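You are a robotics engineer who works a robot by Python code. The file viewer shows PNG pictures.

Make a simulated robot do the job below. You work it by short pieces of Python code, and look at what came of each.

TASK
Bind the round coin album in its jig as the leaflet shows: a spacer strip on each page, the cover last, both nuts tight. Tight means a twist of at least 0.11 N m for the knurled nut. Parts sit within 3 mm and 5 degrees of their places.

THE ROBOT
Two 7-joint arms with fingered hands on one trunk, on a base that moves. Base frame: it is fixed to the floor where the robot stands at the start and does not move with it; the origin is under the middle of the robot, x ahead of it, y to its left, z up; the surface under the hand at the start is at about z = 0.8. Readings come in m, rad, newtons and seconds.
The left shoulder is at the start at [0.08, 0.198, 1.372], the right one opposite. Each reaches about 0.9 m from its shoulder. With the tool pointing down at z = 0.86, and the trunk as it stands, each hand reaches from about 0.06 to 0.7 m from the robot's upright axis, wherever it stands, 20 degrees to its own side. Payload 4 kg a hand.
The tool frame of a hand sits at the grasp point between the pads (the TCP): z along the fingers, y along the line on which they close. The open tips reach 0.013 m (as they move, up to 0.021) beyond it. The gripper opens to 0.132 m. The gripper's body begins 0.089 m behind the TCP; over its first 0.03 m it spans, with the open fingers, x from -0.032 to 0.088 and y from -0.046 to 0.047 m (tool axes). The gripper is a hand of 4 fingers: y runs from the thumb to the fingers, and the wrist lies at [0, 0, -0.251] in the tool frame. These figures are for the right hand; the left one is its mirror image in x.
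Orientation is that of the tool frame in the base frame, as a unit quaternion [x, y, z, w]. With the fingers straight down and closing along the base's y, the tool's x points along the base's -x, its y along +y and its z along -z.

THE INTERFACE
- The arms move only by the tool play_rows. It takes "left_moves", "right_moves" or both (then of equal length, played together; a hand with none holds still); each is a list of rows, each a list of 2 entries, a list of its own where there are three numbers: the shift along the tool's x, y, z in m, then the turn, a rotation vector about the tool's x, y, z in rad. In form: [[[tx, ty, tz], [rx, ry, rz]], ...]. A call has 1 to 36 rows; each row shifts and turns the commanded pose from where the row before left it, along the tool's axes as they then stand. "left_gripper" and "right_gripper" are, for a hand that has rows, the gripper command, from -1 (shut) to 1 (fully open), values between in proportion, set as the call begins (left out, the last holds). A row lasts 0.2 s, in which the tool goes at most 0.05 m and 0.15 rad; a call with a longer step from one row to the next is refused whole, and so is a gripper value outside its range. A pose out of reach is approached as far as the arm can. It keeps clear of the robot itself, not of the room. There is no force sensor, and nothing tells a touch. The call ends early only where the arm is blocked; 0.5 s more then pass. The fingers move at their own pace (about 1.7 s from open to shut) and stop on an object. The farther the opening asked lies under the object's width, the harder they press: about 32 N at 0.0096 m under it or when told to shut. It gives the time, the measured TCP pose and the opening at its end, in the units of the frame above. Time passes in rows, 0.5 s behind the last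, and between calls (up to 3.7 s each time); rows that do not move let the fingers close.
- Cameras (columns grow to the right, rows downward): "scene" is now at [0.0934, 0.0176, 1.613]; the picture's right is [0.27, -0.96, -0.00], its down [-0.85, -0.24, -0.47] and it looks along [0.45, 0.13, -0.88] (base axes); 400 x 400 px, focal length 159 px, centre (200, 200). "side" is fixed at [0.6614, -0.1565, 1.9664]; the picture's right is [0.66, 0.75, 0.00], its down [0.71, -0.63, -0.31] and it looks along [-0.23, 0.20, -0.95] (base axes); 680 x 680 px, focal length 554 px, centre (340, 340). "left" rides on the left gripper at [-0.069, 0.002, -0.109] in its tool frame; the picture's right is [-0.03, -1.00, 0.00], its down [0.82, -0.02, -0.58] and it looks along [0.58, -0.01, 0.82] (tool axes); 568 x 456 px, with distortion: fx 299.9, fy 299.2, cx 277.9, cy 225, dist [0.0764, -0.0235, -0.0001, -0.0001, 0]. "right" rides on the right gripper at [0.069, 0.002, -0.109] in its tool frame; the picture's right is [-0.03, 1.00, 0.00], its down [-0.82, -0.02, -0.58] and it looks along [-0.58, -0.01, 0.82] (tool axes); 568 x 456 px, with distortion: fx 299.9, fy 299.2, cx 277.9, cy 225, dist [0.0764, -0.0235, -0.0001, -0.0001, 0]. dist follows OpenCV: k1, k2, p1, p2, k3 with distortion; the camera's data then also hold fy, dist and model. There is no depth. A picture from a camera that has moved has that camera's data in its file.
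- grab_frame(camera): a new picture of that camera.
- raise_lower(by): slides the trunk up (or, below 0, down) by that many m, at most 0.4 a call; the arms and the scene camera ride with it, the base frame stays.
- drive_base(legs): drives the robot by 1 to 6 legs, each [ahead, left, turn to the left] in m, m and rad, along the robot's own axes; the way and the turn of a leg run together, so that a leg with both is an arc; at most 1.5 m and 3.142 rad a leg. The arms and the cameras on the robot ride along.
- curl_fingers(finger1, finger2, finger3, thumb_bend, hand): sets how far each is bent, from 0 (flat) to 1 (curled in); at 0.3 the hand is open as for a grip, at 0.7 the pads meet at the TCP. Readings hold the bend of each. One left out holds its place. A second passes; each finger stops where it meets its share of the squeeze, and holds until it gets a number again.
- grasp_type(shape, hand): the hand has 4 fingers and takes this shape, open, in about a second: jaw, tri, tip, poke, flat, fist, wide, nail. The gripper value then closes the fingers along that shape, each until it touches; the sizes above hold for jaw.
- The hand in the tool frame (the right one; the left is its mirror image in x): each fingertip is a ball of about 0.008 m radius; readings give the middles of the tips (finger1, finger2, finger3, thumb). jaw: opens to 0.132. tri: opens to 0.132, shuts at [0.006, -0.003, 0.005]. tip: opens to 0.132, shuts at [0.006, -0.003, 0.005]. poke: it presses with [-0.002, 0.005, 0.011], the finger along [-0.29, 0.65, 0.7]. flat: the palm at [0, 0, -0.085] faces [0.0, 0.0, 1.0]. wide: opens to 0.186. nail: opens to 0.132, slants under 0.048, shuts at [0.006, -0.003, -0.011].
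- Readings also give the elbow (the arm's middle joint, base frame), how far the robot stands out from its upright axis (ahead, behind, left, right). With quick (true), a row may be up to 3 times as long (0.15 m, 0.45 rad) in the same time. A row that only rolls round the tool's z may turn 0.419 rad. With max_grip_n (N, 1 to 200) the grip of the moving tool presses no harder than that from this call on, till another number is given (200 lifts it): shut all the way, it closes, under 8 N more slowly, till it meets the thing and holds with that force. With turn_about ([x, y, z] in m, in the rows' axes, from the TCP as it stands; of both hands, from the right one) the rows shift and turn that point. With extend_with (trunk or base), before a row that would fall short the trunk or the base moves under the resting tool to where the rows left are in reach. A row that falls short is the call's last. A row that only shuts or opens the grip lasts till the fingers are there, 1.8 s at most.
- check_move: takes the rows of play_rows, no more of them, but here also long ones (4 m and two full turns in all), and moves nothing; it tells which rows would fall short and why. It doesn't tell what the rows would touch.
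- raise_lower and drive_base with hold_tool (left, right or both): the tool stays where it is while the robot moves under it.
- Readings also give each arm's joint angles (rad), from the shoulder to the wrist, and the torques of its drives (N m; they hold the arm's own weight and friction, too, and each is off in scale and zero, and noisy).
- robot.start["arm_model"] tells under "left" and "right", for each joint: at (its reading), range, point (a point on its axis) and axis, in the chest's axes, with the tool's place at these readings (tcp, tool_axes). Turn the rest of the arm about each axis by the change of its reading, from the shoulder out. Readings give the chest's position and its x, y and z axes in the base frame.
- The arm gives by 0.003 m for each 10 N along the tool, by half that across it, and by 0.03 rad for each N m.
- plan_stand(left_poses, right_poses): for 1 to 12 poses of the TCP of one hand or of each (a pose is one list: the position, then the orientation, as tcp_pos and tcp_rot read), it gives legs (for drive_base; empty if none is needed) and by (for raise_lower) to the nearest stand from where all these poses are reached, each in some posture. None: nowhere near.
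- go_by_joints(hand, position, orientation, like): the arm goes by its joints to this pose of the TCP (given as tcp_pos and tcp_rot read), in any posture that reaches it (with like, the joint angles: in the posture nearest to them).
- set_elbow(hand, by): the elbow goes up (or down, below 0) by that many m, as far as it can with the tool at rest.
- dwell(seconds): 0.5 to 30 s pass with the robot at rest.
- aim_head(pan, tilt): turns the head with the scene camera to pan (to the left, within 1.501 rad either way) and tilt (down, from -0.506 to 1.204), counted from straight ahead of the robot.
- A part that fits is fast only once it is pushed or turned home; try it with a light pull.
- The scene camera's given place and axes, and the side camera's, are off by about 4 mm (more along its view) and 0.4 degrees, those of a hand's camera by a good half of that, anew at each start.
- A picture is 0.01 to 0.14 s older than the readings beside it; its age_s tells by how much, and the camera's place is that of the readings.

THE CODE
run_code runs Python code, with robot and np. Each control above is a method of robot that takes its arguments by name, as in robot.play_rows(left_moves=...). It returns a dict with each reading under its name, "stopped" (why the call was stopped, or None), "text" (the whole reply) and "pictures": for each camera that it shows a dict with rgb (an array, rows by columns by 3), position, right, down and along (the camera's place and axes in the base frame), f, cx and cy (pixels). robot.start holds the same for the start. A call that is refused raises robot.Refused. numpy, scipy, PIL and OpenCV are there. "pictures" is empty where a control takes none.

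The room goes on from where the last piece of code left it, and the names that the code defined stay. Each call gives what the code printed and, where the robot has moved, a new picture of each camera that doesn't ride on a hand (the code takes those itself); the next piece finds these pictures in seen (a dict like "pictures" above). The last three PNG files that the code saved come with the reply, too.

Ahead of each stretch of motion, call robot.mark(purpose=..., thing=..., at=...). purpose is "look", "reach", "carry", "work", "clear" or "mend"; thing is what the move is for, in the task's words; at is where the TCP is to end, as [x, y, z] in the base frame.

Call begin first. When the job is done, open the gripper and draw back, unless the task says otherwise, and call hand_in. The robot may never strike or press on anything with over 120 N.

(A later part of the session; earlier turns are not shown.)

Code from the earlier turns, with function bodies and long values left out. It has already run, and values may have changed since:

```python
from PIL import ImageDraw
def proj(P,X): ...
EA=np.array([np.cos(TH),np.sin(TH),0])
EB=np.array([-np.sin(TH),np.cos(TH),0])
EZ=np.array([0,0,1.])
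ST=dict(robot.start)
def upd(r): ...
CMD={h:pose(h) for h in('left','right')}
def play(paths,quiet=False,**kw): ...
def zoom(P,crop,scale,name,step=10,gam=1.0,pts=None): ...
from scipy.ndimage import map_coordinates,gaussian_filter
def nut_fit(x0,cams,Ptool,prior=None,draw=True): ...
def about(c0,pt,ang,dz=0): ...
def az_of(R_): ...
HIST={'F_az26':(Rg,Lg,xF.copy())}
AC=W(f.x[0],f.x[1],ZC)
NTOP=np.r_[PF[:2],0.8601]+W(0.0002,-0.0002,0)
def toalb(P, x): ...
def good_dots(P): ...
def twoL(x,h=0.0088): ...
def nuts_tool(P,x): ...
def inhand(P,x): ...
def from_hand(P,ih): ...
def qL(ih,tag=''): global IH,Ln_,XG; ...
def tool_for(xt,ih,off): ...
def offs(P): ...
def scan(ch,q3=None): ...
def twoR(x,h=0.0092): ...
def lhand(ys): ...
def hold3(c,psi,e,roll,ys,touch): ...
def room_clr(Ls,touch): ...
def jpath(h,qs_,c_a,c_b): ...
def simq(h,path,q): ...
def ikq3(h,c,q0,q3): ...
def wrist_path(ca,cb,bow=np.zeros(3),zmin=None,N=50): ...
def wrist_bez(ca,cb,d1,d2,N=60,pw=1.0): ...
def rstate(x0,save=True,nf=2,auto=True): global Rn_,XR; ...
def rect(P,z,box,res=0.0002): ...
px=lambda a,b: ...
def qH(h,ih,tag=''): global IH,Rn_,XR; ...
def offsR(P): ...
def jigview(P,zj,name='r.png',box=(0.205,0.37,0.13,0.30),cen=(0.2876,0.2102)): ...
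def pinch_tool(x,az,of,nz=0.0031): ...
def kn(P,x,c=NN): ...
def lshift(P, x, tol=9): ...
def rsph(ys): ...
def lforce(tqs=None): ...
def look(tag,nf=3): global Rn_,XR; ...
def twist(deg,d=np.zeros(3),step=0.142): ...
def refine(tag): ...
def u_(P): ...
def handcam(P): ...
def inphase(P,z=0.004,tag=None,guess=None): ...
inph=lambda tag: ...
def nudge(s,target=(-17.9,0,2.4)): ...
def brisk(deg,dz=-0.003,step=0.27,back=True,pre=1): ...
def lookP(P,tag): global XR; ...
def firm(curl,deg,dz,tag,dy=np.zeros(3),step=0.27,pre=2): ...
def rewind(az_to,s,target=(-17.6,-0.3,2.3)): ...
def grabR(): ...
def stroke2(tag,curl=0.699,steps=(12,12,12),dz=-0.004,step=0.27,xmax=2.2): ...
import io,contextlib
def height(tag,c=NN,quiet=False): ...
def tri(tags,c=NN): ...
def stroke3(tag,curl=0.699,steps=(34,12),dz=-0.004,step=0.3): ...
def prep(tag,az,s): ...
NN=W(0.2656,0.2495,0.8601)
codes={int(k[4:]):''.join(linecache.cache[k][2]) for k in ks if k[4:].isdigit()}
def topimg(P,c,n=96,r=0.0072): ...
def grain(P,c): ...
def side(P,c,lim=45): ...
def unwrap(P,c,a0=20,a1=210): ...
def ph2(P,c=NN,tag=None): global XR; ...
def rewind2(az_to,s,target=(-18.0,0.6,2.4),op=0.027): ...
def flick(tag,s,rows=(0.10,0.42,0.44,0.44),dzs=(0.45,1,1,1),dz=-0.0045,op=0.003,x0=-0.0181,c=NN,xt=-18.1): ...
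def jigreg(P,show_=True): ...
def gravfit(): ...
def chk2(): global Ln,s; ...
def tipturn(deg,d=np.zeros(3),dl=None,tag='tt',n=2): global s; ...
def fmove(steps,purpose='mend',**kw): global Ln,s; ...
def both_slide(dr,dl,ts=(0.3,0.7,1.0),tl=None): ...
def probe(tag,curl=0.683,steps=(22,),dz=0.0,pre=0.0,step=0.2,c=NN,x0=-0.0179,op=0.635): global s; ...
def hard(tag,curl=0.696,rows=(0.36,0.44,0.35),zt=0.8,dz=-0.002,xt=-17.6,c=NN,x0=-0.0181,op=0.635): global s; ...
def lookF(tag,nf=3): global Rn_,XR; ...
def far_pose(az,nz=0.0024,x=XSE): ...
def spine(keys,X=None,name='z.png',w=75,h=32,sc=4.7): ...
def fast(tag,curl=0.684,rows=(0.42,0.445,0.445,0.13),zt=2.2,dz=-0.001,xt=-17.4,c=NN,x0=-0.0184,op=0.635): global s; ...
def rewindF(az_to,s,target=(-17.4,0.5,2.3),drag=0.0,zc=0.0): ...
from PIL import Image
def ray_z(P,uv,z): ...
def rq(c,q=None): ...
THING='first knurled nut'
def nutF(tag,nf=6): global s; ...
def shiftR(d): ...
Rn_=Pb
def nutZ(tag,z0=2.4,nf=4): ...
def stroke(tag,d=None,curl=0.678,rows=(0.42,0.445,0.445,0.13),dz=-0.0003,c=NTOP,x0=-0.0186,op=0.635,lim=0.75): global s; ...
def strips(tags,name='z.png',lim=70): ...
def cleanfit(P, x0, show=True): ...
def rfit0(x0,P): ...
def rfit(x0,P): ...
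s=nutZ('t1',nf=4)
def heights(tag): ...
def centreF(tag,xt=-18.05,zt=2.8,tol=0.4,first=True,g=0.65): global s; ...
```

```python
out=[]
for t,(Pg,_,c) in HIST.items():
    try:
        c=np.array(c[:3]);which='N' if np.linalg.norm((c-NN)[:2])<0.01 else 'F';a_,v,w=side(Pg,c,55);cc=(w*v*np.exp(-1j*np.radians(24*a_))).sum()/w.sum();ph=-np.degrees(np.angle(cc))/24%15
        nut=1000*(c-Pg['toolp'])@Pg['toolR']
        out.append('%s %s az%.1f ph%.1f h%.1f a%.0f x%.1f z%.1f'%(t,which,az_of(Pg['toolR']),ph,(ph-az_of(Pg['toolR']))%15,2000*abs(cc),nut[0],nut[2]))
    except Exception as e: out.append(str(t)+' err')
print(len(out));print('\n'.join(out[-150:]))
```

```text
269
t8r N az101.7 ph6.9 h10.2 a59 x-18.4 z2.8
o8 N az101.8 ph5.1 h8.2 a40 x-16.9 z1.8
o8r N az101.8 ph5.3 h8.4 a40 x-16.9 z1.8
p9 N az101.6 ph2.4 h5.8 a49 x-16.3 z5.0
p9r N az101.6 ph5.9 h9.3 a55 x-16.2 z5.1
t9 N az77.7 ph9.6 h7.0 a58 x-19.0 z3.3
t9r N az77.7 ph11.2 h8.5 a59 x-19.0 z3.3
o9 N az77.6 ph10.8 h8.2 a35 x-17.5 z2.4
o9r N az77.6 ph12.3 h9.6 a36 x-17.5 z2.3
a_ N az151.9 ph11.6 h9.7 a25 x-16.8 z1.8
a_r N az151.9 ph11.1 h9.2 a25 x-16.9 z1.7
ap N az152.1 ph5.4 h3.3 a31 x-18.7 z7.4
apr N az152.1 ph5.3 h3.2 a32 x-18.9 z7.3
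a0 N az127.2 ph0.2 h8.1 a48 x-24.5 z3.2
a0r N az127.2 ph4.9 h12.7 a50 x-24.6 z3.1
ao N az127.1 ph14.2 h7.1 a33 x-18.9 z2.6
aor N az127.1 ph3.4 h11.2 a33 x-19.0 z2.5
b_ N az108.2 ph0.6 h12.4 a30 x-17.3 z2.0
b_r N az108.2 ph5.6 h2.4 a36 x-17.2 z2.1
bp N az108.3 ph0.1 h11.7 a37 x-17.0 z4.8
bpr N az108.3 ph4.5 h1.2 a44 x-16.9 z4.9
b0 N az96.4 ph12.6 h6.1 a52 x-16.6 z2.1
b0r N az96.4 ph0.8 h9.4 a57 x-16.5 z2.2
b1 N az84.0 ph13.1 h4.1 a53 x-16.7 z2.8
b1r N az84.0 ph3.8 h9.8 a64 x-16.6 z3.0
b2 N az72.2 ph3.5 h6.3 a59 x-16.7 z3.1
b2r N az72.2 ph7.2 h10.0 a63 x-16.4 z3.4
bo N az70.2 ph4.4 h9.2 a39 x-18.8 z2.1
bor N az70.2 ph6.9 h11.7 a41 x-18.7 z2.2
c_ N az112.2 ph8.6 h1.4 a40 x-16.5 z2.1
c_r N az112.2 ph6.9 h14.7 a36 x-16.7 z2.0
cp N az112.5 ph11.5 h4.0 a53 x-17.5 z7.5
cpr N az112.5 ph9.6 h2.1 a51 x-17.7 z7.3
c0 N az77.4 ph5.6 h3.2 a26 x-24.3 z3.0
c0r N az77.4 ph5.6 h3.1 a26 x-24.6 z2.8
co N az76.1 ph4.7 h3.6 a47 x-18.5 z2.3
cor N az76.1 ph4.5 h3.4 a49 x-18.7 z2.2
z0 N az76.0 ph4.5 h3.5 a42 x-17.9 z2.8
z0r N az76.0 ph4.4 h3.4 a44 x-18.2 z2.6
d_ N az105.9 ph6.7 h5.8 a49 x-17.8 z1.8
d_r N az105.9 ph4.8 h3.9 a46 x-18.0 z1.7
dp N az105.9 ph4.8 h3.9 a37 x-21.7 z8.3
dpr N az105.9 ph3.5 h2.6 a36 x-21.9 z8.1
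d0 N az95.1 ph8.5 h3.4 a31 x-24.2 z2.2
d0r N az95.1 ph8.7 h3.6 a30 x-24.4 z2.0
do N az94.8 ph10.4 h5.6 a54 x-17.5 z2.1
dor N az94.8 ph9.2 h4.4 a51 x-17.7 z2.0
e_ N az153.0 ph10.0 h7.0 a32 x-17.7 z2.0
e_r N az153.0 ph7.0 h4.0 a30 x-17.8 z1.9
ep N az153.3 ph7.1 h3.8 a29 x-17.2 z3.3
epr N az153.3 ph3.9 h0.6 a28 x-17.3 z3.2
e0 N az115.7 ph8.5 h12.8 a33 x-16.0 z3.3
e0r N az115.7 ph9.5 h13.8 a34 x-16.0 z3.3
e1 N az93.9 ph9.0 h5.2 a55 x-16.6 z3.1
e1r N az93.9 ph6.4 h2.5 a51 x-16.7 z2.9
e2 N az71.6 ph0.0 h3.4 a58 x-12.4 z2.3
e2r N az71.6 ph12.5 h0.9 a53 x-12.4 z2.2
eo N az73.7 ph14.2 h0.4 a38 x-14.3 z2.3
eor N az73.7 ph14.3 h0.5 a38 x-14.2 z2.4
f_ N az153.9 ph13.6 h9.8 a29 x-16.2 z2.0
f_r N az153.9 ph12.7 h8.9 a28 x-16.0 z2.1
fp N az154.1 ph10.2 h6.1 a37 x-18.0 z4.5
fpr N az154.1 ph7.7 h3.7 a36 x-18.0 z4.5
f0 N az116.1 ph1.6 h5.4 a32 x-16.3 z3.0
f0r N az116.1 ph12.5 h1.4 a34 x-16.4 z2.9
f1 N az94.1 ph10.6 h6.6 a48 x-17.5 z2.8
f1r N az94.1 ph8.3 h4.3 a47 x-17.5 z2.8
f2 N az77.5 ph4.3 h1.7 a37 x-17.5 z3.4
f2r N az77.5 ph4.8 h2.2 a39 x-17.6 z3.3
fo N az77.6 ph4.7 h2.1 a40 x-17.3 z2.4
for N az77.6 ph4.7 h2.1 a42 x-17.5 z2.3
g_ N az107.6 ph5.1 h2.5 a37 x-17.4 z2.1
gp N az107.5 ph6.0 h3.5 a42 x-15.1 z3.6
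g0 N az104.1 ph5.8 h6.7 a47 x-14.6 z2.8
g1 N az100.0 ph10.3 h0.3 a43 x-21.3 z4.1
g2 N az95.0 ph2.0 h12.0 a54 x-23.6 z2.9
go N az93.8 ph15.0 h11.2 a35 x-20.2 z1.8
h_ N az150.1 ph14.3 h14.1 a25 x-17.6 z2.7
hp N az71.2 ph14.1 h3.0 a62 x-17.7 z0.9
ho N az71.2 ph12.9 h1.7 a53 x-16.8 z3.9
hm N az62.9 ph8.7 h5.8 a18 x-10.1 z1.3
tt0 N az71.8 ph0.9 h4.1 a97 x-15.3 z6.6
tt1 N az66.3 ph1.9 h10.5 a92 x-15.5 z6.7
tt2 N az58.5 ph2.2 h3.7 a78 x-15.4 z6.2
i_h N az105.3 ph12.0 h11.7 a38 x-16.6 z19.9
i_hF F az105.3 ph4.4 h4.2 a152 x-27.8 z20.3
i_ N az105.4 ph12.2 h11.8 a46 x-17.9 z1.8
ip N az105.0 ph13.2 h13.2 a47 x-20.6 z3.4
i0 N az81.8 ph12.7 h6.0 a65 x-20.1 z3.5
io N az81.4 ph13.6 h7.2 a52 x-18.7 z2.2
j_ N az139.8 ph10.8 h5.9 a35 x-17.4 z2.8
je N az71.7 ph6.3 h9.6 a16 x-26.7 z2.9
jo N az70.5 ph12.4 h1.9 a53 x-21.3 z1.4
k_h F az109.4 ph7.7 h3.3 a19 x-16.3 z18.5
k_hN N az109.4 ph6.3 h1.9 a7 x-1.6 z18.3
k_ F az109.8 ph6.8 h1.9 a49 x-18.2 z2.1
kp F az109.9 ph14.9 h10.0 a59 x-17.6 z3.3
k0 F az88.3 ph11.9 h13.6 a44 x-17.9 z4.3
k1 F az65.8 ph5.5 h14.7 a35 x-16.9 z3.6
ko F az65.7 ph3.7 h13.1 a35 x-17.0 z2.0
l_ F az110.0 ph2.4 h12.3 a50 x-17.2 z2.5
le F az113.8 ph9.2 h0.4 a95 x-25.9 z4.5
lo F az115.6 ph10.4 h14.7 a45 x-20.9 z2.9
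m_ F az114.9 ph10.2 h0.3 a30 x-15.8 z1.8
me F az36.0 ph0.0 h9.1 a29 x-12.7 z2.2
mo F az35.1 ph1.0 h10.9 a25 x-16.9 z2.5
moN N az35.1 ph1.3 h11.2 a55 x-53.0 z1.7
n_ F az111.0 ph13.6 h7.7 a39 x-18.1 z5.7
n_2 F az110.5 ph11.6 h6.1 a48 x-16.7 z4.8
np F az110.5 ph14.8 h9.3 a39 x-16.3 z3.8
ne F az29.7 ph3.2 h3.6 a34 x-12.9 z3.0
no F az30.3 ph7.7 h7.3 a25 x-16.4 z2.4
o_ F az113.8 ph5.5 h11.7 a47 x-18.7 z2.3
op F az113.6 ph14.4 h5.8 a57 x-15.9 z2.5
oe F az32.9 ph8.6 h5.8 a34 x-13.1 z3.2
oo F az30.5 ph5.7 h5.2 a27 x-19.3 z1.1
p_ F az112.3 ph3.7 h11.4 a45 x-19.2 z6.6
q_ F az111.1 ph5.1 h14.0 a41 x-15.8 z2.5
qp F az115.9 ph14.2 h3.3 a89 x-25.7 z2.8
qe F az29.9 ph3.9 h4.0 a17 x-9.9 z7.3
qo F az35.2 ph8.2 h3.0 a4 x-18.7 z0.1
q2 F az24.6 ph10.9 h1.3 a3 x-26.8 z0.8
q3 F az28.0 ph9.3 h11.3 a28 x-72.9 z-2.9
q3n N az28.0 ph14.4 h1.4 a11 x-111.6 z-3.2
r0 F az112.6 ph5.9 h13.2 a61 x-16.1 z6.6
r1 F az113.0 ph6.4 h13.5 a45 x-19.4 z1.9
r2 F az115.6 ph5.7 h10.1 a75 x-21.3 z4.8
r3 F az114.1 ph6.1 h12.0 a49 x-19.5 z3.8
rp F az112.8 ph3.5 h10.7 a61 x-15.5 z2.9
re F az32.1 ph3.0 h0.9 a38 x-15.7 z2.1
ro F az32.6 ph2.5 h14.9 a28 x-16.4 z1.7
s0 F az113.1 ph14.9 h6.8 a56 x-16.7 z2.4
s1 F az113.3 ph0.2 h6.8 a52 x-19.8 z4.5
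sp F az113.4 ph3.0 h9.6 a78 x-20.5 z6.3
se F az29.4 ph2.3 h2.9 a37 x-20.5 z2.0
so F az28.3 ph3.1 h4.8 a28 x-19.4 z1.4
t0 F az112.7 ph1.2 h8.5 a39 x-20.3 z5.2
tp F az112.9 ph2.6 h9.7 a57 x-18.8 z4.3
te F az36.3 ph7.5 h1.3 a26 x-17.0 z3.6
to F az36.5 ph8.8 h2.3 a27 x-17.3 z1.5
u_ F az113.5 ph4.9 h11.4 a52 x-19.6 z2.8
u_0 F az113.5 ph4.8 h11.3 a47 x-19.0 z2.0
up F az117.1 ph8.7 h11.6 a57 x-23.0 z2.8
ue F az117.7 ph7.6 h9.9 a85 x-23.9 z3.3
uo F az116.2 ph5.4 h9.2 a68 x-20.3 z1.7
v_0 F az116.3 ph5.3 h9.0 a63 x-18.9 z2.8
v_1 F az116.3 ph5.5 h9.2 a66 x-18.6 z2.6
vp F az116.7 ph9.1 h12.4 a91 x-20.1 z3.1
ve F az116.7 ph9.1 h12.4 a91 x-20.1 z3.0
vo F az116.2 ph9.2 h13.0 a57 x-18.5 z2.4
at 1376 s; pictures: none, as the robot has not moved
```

```python
stroke('w',d=(-0.5,0.4,-0.1),curl=0.680,dz=-0.0008,lim=0.9,rows=(0.42,0.445,0.445,0.16))
```

```text
side load at the pinch; no twist
   wp az 114.5 nut [-14.1  -0.6   3.1] turn -1.4 n [-1.  8.] | album 8.9 hand 14.4 amp 0.040 (1381.3, [0.62, 0.83, -0.02], [[-17.5, 14.3, 6.2], [-17.3, -14.5, 5.7]], 0.32)
   we az 114.3 nut [-13.7  -0.3   3.4] turn -1.2 n [0. 9.] | album 7.7 hand 13.5 amp 0.053 (1381.3, [0.62, 0.83, -0.02], [[-17.5, 14.3, 6.2], [-17.3, -14.5, 5.7]], 0.32)
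== wo t 1382.6 dots 8 az 112.9 far nut [-15.   -1.5   2.9] [-15.3  -1.5   2.6] turn 0.2 normal [2. 6.] centre [ 0.7 -0.6 -1.5]
   tq [ 1.44 15.56 12.12  6.5  -0.03 -0.17  0.  ] err [ 0.6 -3.7 -4. ] tips [[-17.7, 18.3, 4.9], [-18.2, -19.5, 5.0]] left J5 0.32
   wo az 112.9 nut [-15.   -1.5   2.9] turn 0.2 n [2. 6.] | album 6.6 hand 13.7 amp 0.018 shift 0.43 [-0.03 -0.17  0.  ] [[-17.7, 18.3, 4.9], [-18.2, -19.5, 5.0]]
   nut at z0 [-15.15  -1.52   2.4 ] px [268.1 240.8] tool z 0.8612 cam [  73.4    5.1 -109.6]
at 1384 s; pictures: scene, side
```

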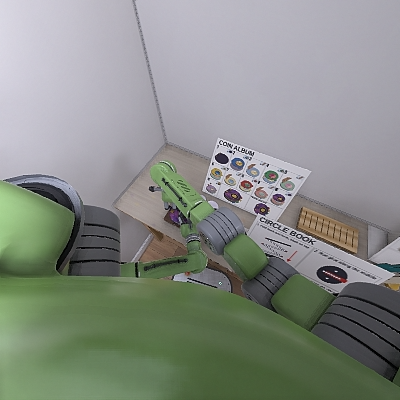

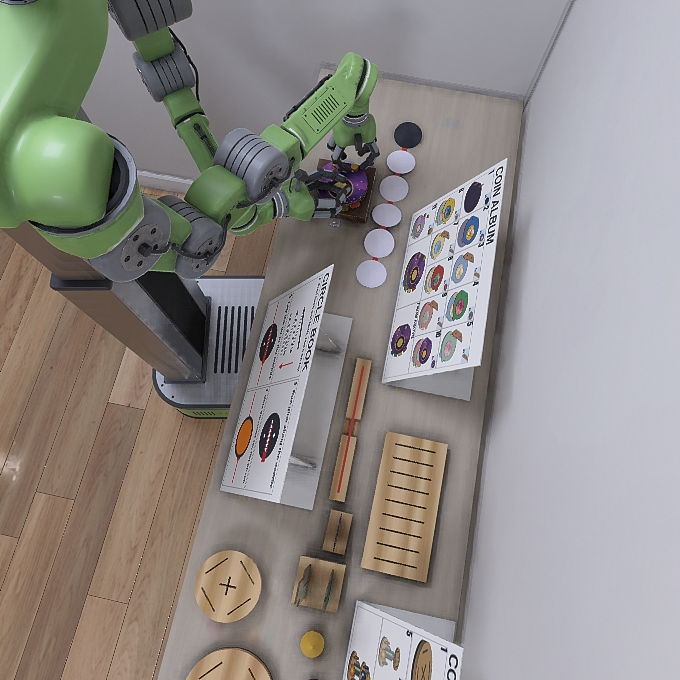

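```python
def centreF(tag,xt=-18.05,zt=2.8,tol=0.3,first=True,g=0.62,nmax=4):
    global s
    if first: s=nutZ(tag,nf=5)
    err=lambda:np.array([0.6*s['p'][0]+0.4*(s['nut'][0]+0.1)-xt,s['nut'][1]+0.2,s['nut'][2]-zt])
    for k in range(nmax):
        e=err();print('   off',np.round(e,2))
        if abs(e[0])<tol and abs(e[1])<1.0 and abs(e[2])<0.9: return True
        shiftR(e*np.array([g if abs(e[0])>1 else 0.8,0.7*(abs(e[1])>0.5),0.8*(abs(e[2])>0.5)]));
        with contextlib.redirect_stdout(io.StringIO()): s=nutZ(tag+str(k),nf=5)
    e=err();print('   off',np.round(e,2));return abs(e[0])<tol+0.1 and abs(e[1])<1.2 and abs(e[2])<1.2
robot.mark(purpose='reach',thing=THING,at=[float(v) for v in CMD['right'][0]])
if centreF('x_',first=False): print('before: phase %.1f az %.1f'%(s['ph'],s['az']));stroke('x',curl=0.682,dz=-0.0008,lim=1.15)
```

```text
off [ 2.94 -1.34 -0.06]
   off [ 1.12 -0.13 -0.67]
   off [ 0.97 -1.02 -0.45]
   off [-0.27 -0.13  0.21]
before: phase 6.5 az 112.0
side load at the pinch; no twist
   xp az 114.8 nut [-22.8   1.2   4. ] turn -1.8 n [3. 7.] | album 14.0 hand 4.2 amp 0.066 (1392.3, [-0.69, -1.25, -0.04], [[-17.8, 14.1, 6.2], [-17.6, -12.5, 5.1]], 0.26)
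   xe az 115.2 nut [-23.    1.4   4.3] turn -2.2 n [2. 7.] | album 1.0 hand 5.9 amp 0.062 (1392.3, [-0.69, -1.25, -0.04], [[-17.8, 14.1, 6.2], [-17.6, -12.5, 5.1]], 0.26)
== xo t 1393.8 dots 9 az 115.2 far nut [-19.9   1.2   2.5] [-20.3   1.2   2.2] turn -2.1 normal [2. 6.] centre [-0.1 -0.7 -2.7]
   tq [ 1.19 15.06 12.25  6.91  0.02 -0.16 -0.04] err [ 0.2 -3.9 -3.1] tips [[-18.2, 19.3, 4.3], [-18.1, -19.6, 4.6]] left J5 0.3
   xo az 115.2 nut [-19.9   1.2   2.5] turn -2.1 n [2. 6.] | album 14.9 hand 4.7 amp 0.059 shift 0.46 [ 0.02 -0.16 -0.04] [[-18.2, 19.3, 4.3], [-18.1, -19.6, 4.6]]
   nut at z0 [-20.4    1.24   2.4 ] px [274.2 249.2] tool z 0.8597 cam [  73.4    5.1 -109.6]
at 1395 s; pictures: scene, side
```

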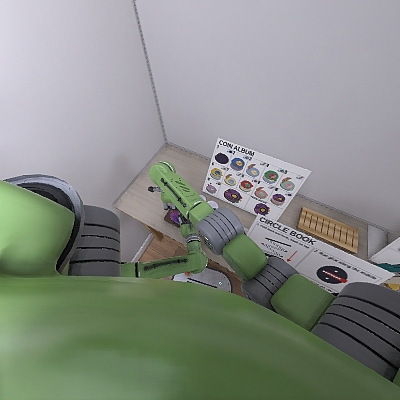

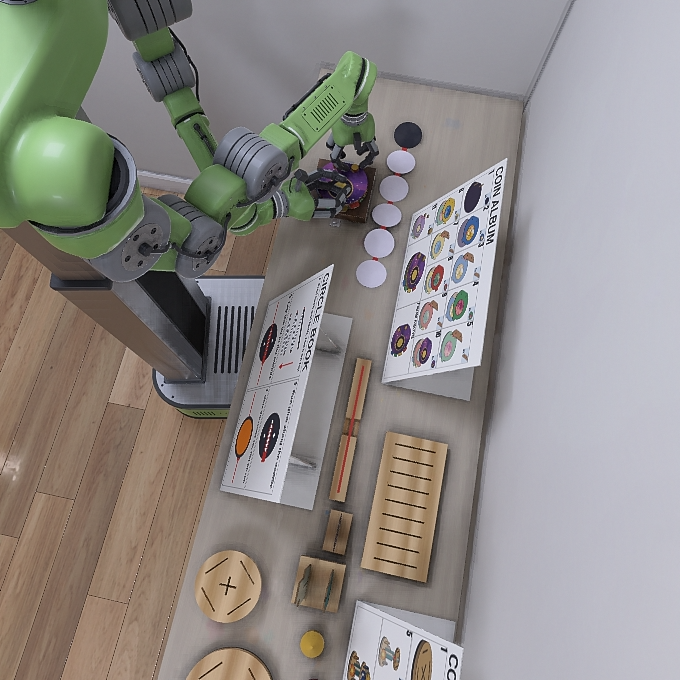

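```python
robot.mark(purpose='reach',thing=THING,at=[float(v) for v in CMD['right'][0]])
if centreF('y_',first=False,tol=0.7,g=0.85,zt=2.6,nmax=2): print('before: phase %.1f az %.1f'%(s['ph'],s['az']));stroke('y',curl=0.671,dz=-0.0006,lim=1.0)
```

```text
off [-2.18  1.43 -0.22]
   off [-0.14  0.   -0.19]
before: phase 0.3 az 114.6
   yp az 113.9 nut [-17.5  -0.2   3.5] turn -0.8 n [1. 9.] | album 3.0 hand 9.2 amp 0.059 (1398.6, [-0.1, 0.01, -0.05], [[-17.8, 15.6, 5.3], [-17.6, -15.2, 5.2]], 0.12)
   ye az 30.5 nut [-19.9  -0.9   2.8] turn -0.3 n [-2.  3.] | album 7.1 hand 6.6 amp 0.043 (1400.2, [0.27, -0.5, -0.06], [[-17.8, 15.6, 5.3], [-17.6, -15.2, 5.2]], 0.22)
== yo t 1401.3 dots 8 az 29.9 far nut [-18.9  -2.    2. ] [-19.1  -1.5   1.9] turn 0.6 normal [-2.  3.] centre [ 2.  -0.1 -0.9]
   tq [ 1.13 16.6  12.37  6.85  0.03 -0.08 -0.04] err [ 0.4 -4.8 -3.5] tips [[-18.6, 19.0, 5.3], [-18.4, -19.4, 3.9]] left J5 0.34
   yo az 29.9 nut [-18.9  -2.    2. ] turn 0.6 n [-2.  3.] | album 6.7 hand 6.8 amp 0.031 shift 0.56 [ 0.03 -0.08 -0.04] [[-18.6, 19.0, 5.3], [-18.4, -19.4, 3.9]]
   nut at z0 [-19.49  -1.51   2.4 ] px [268.5 247.8] tool z 0.8614 cam [  73.4    5.1 -109.6]
at 1403 s; pictures: scene, side
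```

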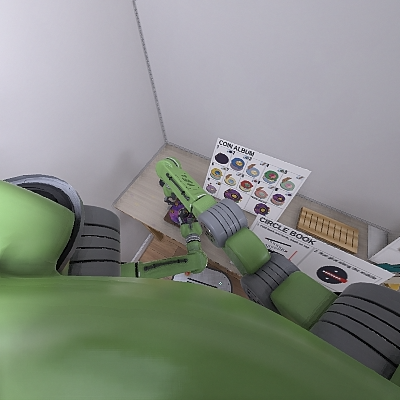

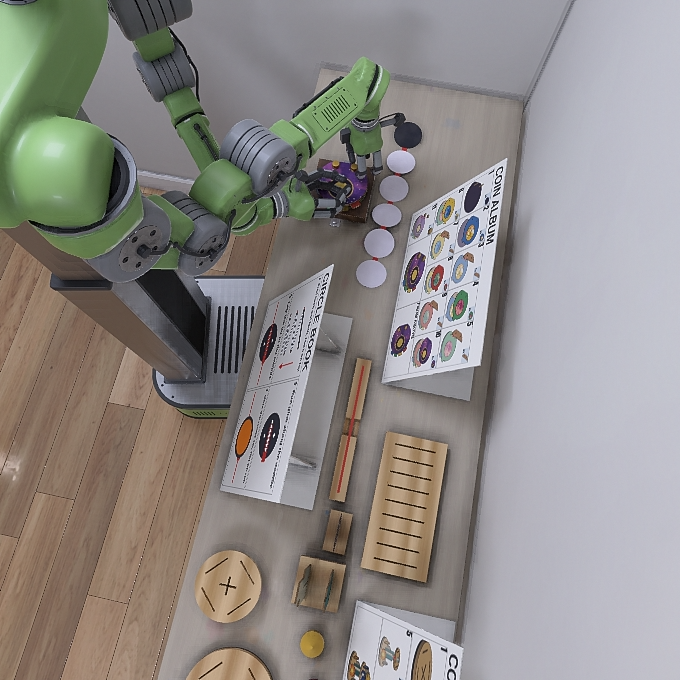

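```python
def cycle(tag,curl=0.672,rows=(0.42,0.445,0.445,0.13),az=113,tol=0.7,lim=1.0,dz=-0.0006):
    rewindF(az,s,target=(-18.8,1.2,1.8))
    with contextlib.redirect_stdout(io.StringIO()): ok=centreF(tag+'_',tol=tol,g=0.85,zt=2.6,nmax=2)
    print('before: phase %.1f az %.1f'%(s['ph'],s['az']),np.round(s['nut'],1),'turn %.1f'%s['turn'],ok)
    if ok: return stroke(tag,curl=curl,dz=dz,lim=lim,rows=rows)
cycle('A',rows=(0.42,0.445,0.33,0.13))
```

```text
before: phase 5.7 az 112.3 [-17.5  -0.    2.4] turn 1.1 True
   Ap az 112.4 nut [-17.3   0.    3.1] turn 1.0 n [-0.  8.] | album 6.2 hand 13.8 amp 0.040 (1410.5, [0.04, 0.03, -0.04], [[-17.7, 15.0, 6.3], [-18.4, -15.0, 6.1]], 0.23)
   Ae az 35.8 nut [-19.   -0.7   2.3] turn 1.8 n [-3.  3.] | album 7.0 hand 1.2 amp 0.040 (1412.1, [0.4, -0.65, -0.07], [[-17.7, 15.0, 6.3], [-18.4, -15.0, 6.1]], 0.44)
== Ao t 1413.3 dots 8 az 35.0 far nut [-18.3  -1.7   2. ] [-18.5  -1.2   1.9] turn 2.9 normal [-0.  3.] centre [ 1.5 -0.6 -1.7]
   tq [ 1.26 16.3  11.84  6.64 -0.02 -0.03 -0.07] err [ 0.6 -4.1 -3.1] tips [[-18.3, 19.4, 6.0], [-17.8, -20.2, 5.2]] left J5 0.23
   Ao az 35.0 nut [-18.3  -1.7   2. ] turn 2.9 n [-0.  3.] | album 9.0 hand 4.0 amp 0.035 shift 0.50 [-0.02 -0.03 -0.07] [[-18.3, 19.4, 6.0], [-17.8, -20.2, 5.2]]
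   nut at z0 [-18.84  -1.21   2.4 ] px [269.  246.8] tool z 0.8605 cam [  73.4    5.1 -109.6]
at 1415 s; pictures: scene, side
```

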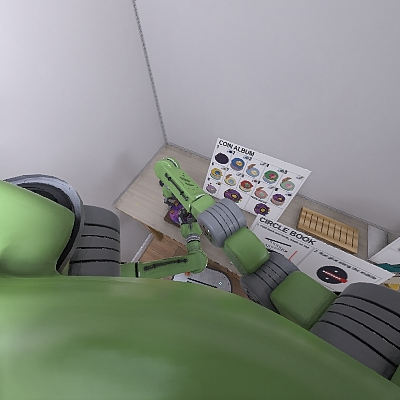

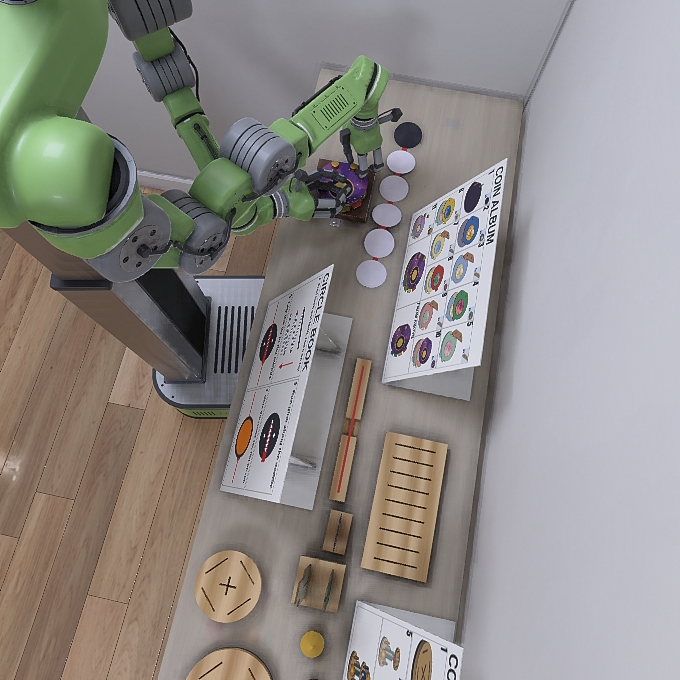

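```python
def stepped(tag,curl=0.672,steps=(5,5,5,5),rows=(0.42,0.445,0.15),c=NTOP,x0=-0.0184,op=0.635,lim=1.0):
    global s
    robot.mark(purpose='work',thing=THING,at=[float(v) for v in CMD['right'][0]]);L=[]
    st=lambda:(ST['time'],list(ST['right_joint torques'])[4:],np.round(1000*np.array(ST['right_fingertips'])[1:3],1).tolist())
    side_=lambda A:np.hypot(A[1][0]-0.05,A[1][1]+0.1)
    r=upd(robot.curl_fingers(finger2=curl,finger3=curl,hand='right'));L.append(('p',grabR(),st()))
    seq=[[np.radians(d)] for d in steps]+([rows] if rows else [])
    for k,rw in enumerate(seq):
        if side_(L[-1][2])>lim: print('side load; stop');break
        c0=CMD['right'];axc=c0[0]+c0[1]@np.array([x0,0,0.005]);r=play({'right':[about(c0,axc,a,-0.0004*(k==0)) for a in np.cumsum(rw)]},quiet=True,quick=True);L.append((str(k),grabR(),st()))
    r=upd(robot.curl_fingers(finger2=op,finger3=op,hand='right'));A2=st()
    if side_(A2)>0.7: cl=CMD['left'];r=play({'left':[(cl[0]+EZ*0.009,cl[1])]},quiet=True);print('load after opening: left hand lifted',A2)
    for t,Q,B in L:
        buf=io.StringIO()
        with contextlib.redirect_stdout(buf): ph2(Q,c,tag=tag+t)
        print(buf.getvalue().split(' shift')[0],B)
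    if c is NN: s=look(tag+'o',5);ph2(Rn_,c,tag=tag+'o')
    else: s=nutZ(tag+'o',nf=5)
rewindF(113,s,target=(-18.8,1.2,1.8))
with contextlib.redirect_stdout(io.StringIO()): ok=centreF('B_',tol=0.5,g=0.85,zt=2.6,nmax=2)
print('before: phase %.1f az %.1f'%(s['ph'],s['az']),np.round(s['nut'],1),'turn %.1f'%s['turn'],ok)
if ok: stepped('B')
```

```text
before: phase 6.2 az 115.7 [-18.2   1.1   2.1] turn 0.1 False
at 1423 s; pictures: scene, side
```

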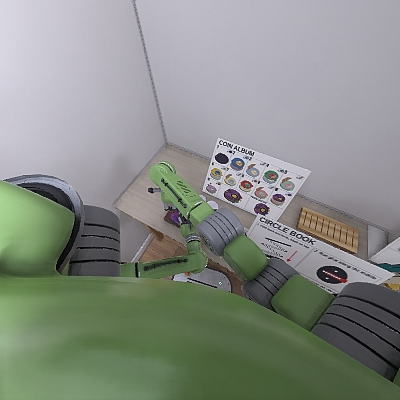

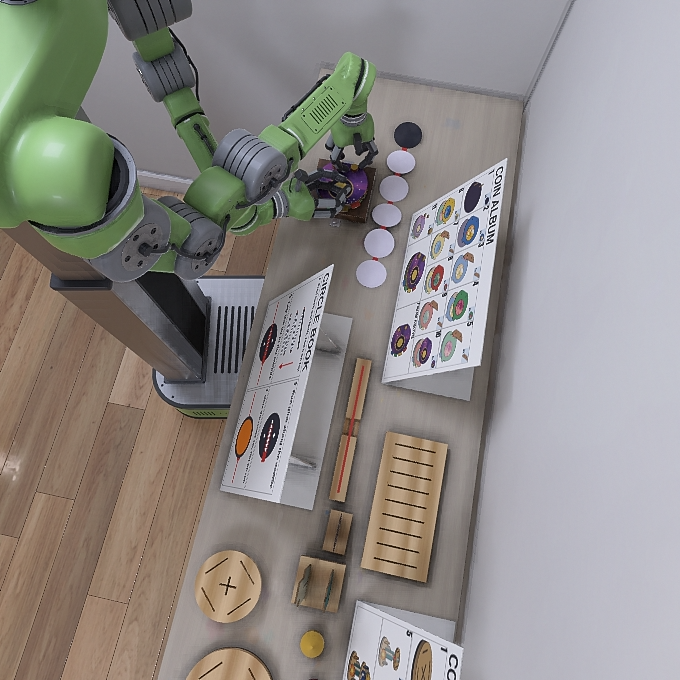

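```python
s=nutZ('B_9',nf=5)
stepped('B')
```

```text
== B_9 t 1421.6 dots 8 az 116.5 far nut [-18.6   1.4   2.4] [-19.    1.2   2.1] turn -0.7 normal [2. 7.] centre [-0.2 -0.4 -0.8]
   tq [ 1.7  14.38 11.52  6.24 -0.1  -0.18  0.  ] err [ 1.2 -4.5 -4. ] tips [[-18.3, 19.4, 6.0], [-17.8, -20.2, 5.2]] left J5 0.28
  B_9 az 116.5 nut [-18.6   1.4   2.4] turn -0.7 n [2. 7.] | album 5.9 hand 9.4 amp 0.066 shift 0.47 [-0.1  -0.18  0.  ] [[-18.3, 19.4, 6.0], [-17.8, -20.2, 5.2]]
   nut at z0 [-19.21   1.21   2.4 ] px [274.1 247.3] tool z 0.8614 cam [  73.4    5.1 -109.6]
   Bp az 116.1 nut [-17.4   0.7   3.4] turn -0.3 n [-2.  6.] | album 8.7 hand 12.6 amp 0.058 (1428.4, [0.23, -0.03, -0.01], [[-17.6, 16.0, 5.6], [-18.3, -15.2, 5.3]])
   B0 az 110.7 nut [-16.2   0.7   3. ] turn 0.0 n [0. 7.] | album 8.6 hand 2.9 amp 0.038 (1429.7, [0.3, 0.2, 0.03], [[-17.8, 14.4, 6.1], [-17.7, -14.4, 5.4]])
   B1 az 105.1 nut [-15.8   1.    2.7] turn 0.7 n [5. 9.] | album 10.1 hand 10.0 amp 0.066 (1430.6, [0.62, 0.46, 0.03], [[-17.8, 14.4, 6.1], [-17.7, -14.4, 5.4]])
   B2 az 99.9 nut [-17.    0.7   3.1] turn 0.9 n [2. 7.] | album 12.4 hand 2.5 amp 0.040 (1431.7, [0.21, -0.01, -0.01], [[-17.8, 14.4, 6.1], [-17.7, -14.4, 5.4]])
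   B3 az 95.3 nut [-17.6   0.5   2.5] turn 0.3 n [1. 5.] | album 8.2 hand 2.9 amp 0.017 (1432.6, [0.02, 0.15, 0.02], [[-18.0, 15.4, 6.4], [-18.2, -14.1, 4.5]])
   B4 az 37.5 nut [-16.2   0.5   2. ] turn -0.1 n [-1.  5.] | album 1.5 hand 9.0 amp 0.033 (1433.9, [-0.05, 0.36, 0.03], [[-18.0, 15.4, 6.4], [-17.8, -14.5, 5.5]])
== Bo t 1435.5 dots 8 az 37.7 far nut [-17.2   1.3   1.9] [-17.3   1.7   1.7] turn -0.1 normal [-1.  4.] centre [ 1.8 -1.4 -2.6]
   tq [ 1.16 15.03 11.04  5.81 -0.06 -0.1  -0.02] err [ 2.2 -3.1 -2.4] tips [[-18.0, 19.8, 5.7], [-18.2, -20.1, 5.7]] left J5 0.23
   Bo az 37.7 nut [-17.2   1.3   1.9] turn -0.1 n [-1.  4.] | album 2.5 hand 9.9 amp 0.029 shift 0.48 [-0.06 -0.1  -0.02] [[-18.0, 19.8, 5.7], [-18.2, -20.1, 5.7]]
   nut at z0 [-17.9    1.65   2.4 ] px [274.9 245.2] tool z 0.8595 cam [  73.4    5.1 -109.6]
at 1438 s; pictures: scene, side
```

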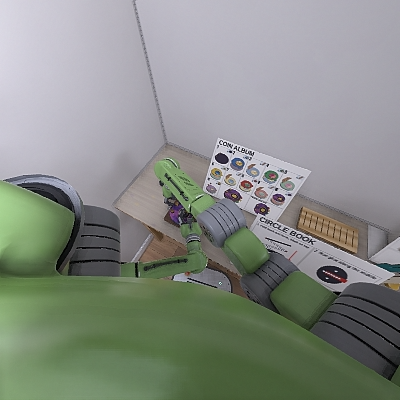

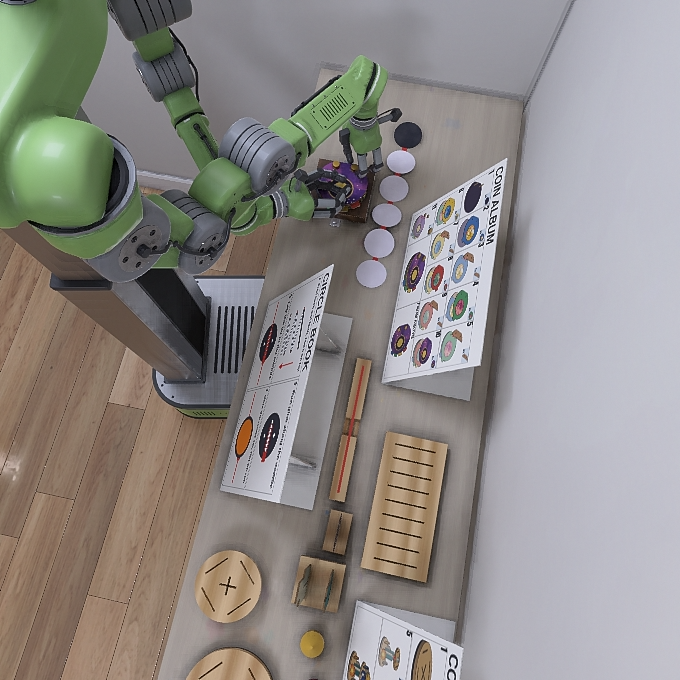

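```python
def spine_rect(t,bs=0.055,a0=0.004,a1=0.020,res=0.00005):
    P=HIST[t][0];P=toalb(P,cleanfit(P,np.zeros(12),show=False))
    A,Z=np.meshgrid(np.arange(a0,a1,0.0002),np.arange(0.003,-0.034,-res));X=AC+A[...,None]*EA+bs*EB+Z[...,None]*EZ;uv=proj(P,X)
    return np.stack([map_coordinates(P['rgb'][...,k].astype(float),[uv[...,1],uv[...,0]],order=3) for k in range(3)],-1)
tags=[t for t in ('k_','l_','m_','n_2','o_','q_','r0','r1','s0','t1','u_','v_1','xo','A_','B_9') if t in HIST];ims=[]
for t in tags:
    im=spine_rect(t);im=Image.fromarray(np.clip(255*(np.clip(im,0,None)/130)**0.8,0,255).astype(np.uint8));d=ImageDraw.Draw(im);d.text((2,2),t,fill='white')
    for z in range(0,34,2): d.line([(0,60+z*20),(4,60+z*20)],fill='cyan')
    ims.append(np.array(im))
Image.fromarray(np.hstack(ims)).save('z.png')
```

```text
at 1438 s; pictures: z.png
```

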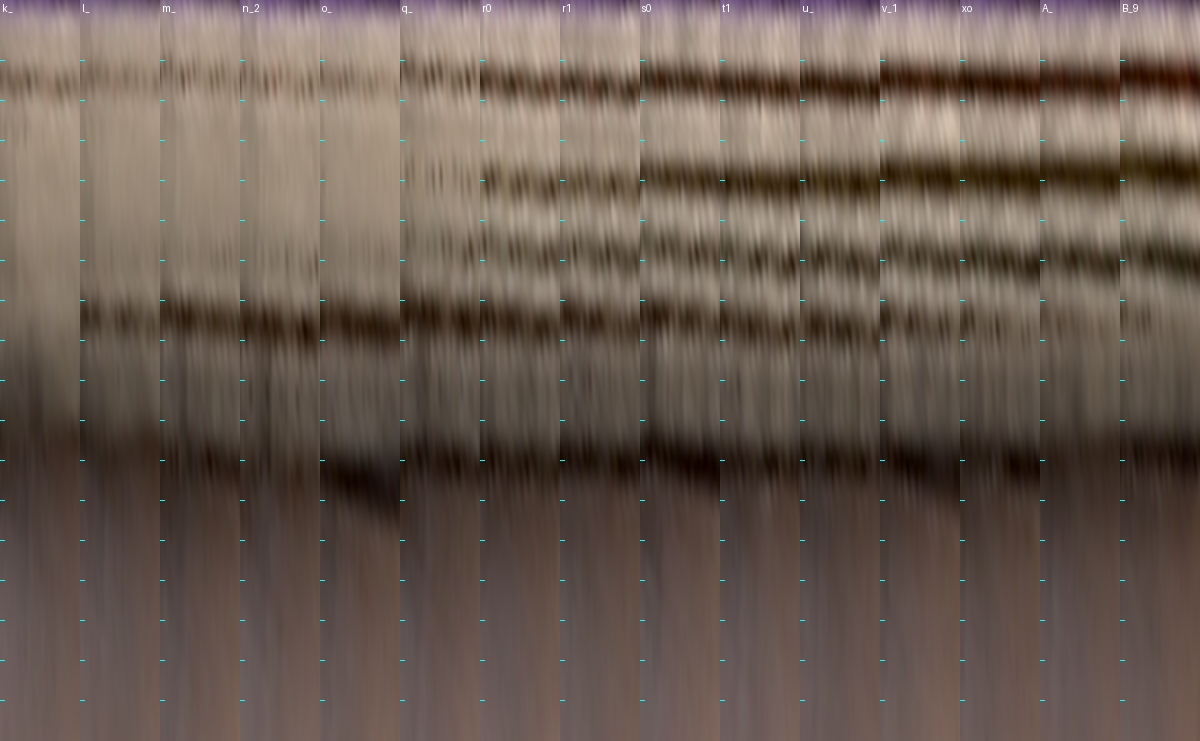

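```python
ks=sorted(codes.keys());print(ks[-1])
for k in ks:
    if k>500 and ("'hp'" in codes[k] or "'h_'" in codes[k] or "'ho'" in codes[k]): print('#----',k);print(codes[k][:2500])
import linecache
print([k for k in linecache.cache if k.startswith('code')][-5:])
```

```text
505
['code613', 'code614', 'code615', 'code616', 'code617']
at 1438 s; pictures: none, as the robot has not moved
```

```python
for k in linecache.cache:
    if k.startswith('code') and k[4:].isdigit():
        try: codes[int(k[4:])]=''.join(linecache.cache[k][2])
        except Exception: pass
hs=[k for k in sorted(codes) if k>505 and k<560 and ("'hp'" in codes[k] or "'h_'" in codes[k] or "'ho'" in codes[k] or "'h'" in codes[k])];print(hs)
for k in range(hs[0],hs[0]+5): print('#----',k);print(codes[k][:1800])
```

```text
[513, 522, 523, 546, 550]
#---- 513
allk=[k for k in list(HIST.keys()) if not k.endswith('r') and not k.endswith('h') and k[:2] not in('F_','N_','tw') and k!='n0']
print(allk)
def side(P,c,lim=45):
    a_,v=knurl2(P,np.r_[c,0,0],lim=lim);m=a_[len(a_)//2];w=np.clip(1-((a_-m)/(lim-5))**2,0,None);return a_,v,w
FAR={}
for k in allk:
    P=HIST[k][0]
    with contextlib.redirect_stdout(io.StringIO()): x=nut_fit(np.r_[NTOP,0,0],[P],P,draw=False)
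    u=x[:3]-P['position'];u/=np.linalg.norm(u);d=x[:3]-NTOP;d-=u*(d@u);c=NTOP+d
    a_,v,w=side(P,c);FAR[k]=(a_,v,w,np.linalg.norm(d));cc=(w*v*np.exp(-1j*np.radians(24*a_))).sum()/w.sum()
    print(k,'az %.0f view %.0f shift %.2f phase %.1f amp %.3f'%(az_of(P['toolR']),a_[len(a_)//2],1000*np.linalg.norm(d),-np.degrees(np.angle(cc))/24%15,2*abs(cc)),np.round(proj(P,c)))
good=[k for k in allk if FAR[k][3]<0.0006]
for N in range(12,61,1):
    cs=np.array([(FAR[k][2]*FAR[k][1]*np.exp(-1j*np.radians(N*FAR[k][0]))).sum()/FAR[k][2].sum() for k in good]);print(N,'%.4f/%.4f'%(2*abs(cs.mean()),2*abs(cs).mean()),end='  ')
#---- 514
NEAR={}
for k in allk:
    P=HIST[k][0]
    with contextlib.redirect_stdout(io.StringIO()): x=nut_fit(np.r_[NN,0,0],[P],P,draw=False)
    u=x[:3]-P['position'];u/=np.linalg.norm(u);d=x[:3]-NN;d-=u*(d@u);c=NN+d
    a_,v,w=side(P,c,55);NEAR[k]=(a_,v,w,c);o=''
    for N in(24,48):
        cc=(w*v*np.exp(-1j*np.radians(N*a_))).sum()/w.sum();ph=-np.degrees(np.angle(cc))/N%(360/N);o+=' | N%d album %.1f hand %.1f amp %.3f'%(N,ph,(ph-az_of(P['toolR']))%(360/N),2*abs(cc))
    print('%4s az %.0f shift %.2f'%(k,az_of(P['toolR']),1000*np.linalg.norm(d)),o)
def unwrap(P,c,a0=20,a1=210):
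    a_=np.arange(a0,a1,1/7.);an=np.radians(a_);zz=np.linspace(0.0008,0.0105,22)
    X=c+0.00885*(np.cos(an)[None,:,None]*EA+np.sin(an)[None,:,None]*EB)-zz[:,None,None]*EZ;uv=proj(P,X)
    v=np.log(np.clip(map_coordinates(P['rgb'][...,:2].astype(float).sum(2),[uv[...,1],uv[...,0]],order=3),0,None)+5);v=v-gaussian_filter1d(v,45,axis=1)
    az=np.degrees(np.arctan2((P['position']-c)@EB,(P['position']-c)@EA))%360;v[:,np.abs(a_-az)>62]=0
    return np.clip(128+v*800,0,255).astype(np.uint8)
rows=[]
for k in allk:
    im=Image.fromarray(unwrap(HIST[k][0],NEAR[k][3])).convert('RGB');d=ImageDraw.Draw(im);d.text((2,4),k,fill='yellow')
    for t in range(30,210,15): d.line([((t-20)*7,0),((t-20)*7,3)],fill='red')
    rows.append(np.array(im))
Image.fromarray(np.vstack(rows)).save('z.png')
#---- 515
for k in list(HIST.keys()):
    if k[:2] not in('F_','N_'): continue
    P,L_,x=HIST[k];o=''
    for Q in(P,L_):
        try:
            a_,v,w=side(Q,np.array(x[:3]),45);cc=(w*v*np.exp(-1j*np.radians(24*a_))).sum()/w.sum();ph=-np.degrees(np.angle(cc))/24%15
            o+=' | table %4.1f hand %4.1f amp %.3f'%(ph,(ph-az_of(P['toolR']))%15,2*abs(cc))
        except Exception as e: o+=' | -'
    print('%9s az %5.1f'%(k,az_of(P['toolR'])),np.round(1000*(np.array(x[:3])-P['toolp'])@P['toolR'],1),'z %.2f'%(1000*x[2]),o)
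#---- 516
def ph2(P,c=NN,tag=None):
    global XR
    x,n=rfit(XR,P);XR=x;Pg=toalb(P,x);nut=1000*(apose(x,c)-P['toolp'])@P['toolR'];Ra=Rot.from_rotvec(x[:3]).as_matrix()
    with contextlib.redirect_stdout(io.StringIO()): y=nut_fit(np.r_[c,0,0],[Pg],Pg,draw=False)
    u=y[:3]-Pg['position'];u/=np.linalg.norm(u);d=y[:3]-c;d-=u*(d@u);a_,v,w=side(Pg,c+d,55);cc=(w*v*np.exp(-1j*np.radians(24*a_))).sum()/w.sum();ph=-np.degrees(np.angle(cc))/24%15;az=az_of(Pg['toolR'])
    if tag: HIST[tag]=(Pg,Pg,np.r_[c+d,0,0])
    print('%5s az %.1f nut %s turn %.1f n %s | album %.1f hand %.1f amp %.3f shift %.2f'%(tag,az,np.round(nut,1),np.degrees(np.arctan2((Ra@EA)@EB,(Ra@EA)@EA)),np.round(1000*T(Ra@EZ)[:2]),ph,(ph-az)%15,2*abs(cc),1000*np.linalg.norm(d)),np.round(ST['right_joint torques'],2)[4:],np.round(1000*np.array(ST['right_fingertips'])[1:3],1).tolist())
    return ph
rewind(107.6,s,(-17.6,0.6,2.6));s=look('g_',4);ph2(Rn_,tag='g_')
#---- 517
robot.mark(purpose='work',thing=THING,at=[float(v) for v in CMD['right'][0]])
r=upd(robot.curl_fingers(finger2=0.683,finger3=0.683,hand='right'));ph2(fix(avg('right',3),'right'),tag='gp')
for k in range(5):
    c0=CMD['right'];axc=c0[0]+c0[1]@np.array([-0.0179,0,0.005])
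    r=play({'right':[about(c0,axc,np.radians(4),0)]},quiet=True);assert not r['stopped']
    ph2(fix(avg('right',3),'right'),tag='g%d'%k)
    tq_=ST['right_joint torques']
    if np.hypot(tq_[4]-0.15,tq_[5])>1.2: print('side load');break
at 1438 s; pictures: none, as the robot has not moved
```

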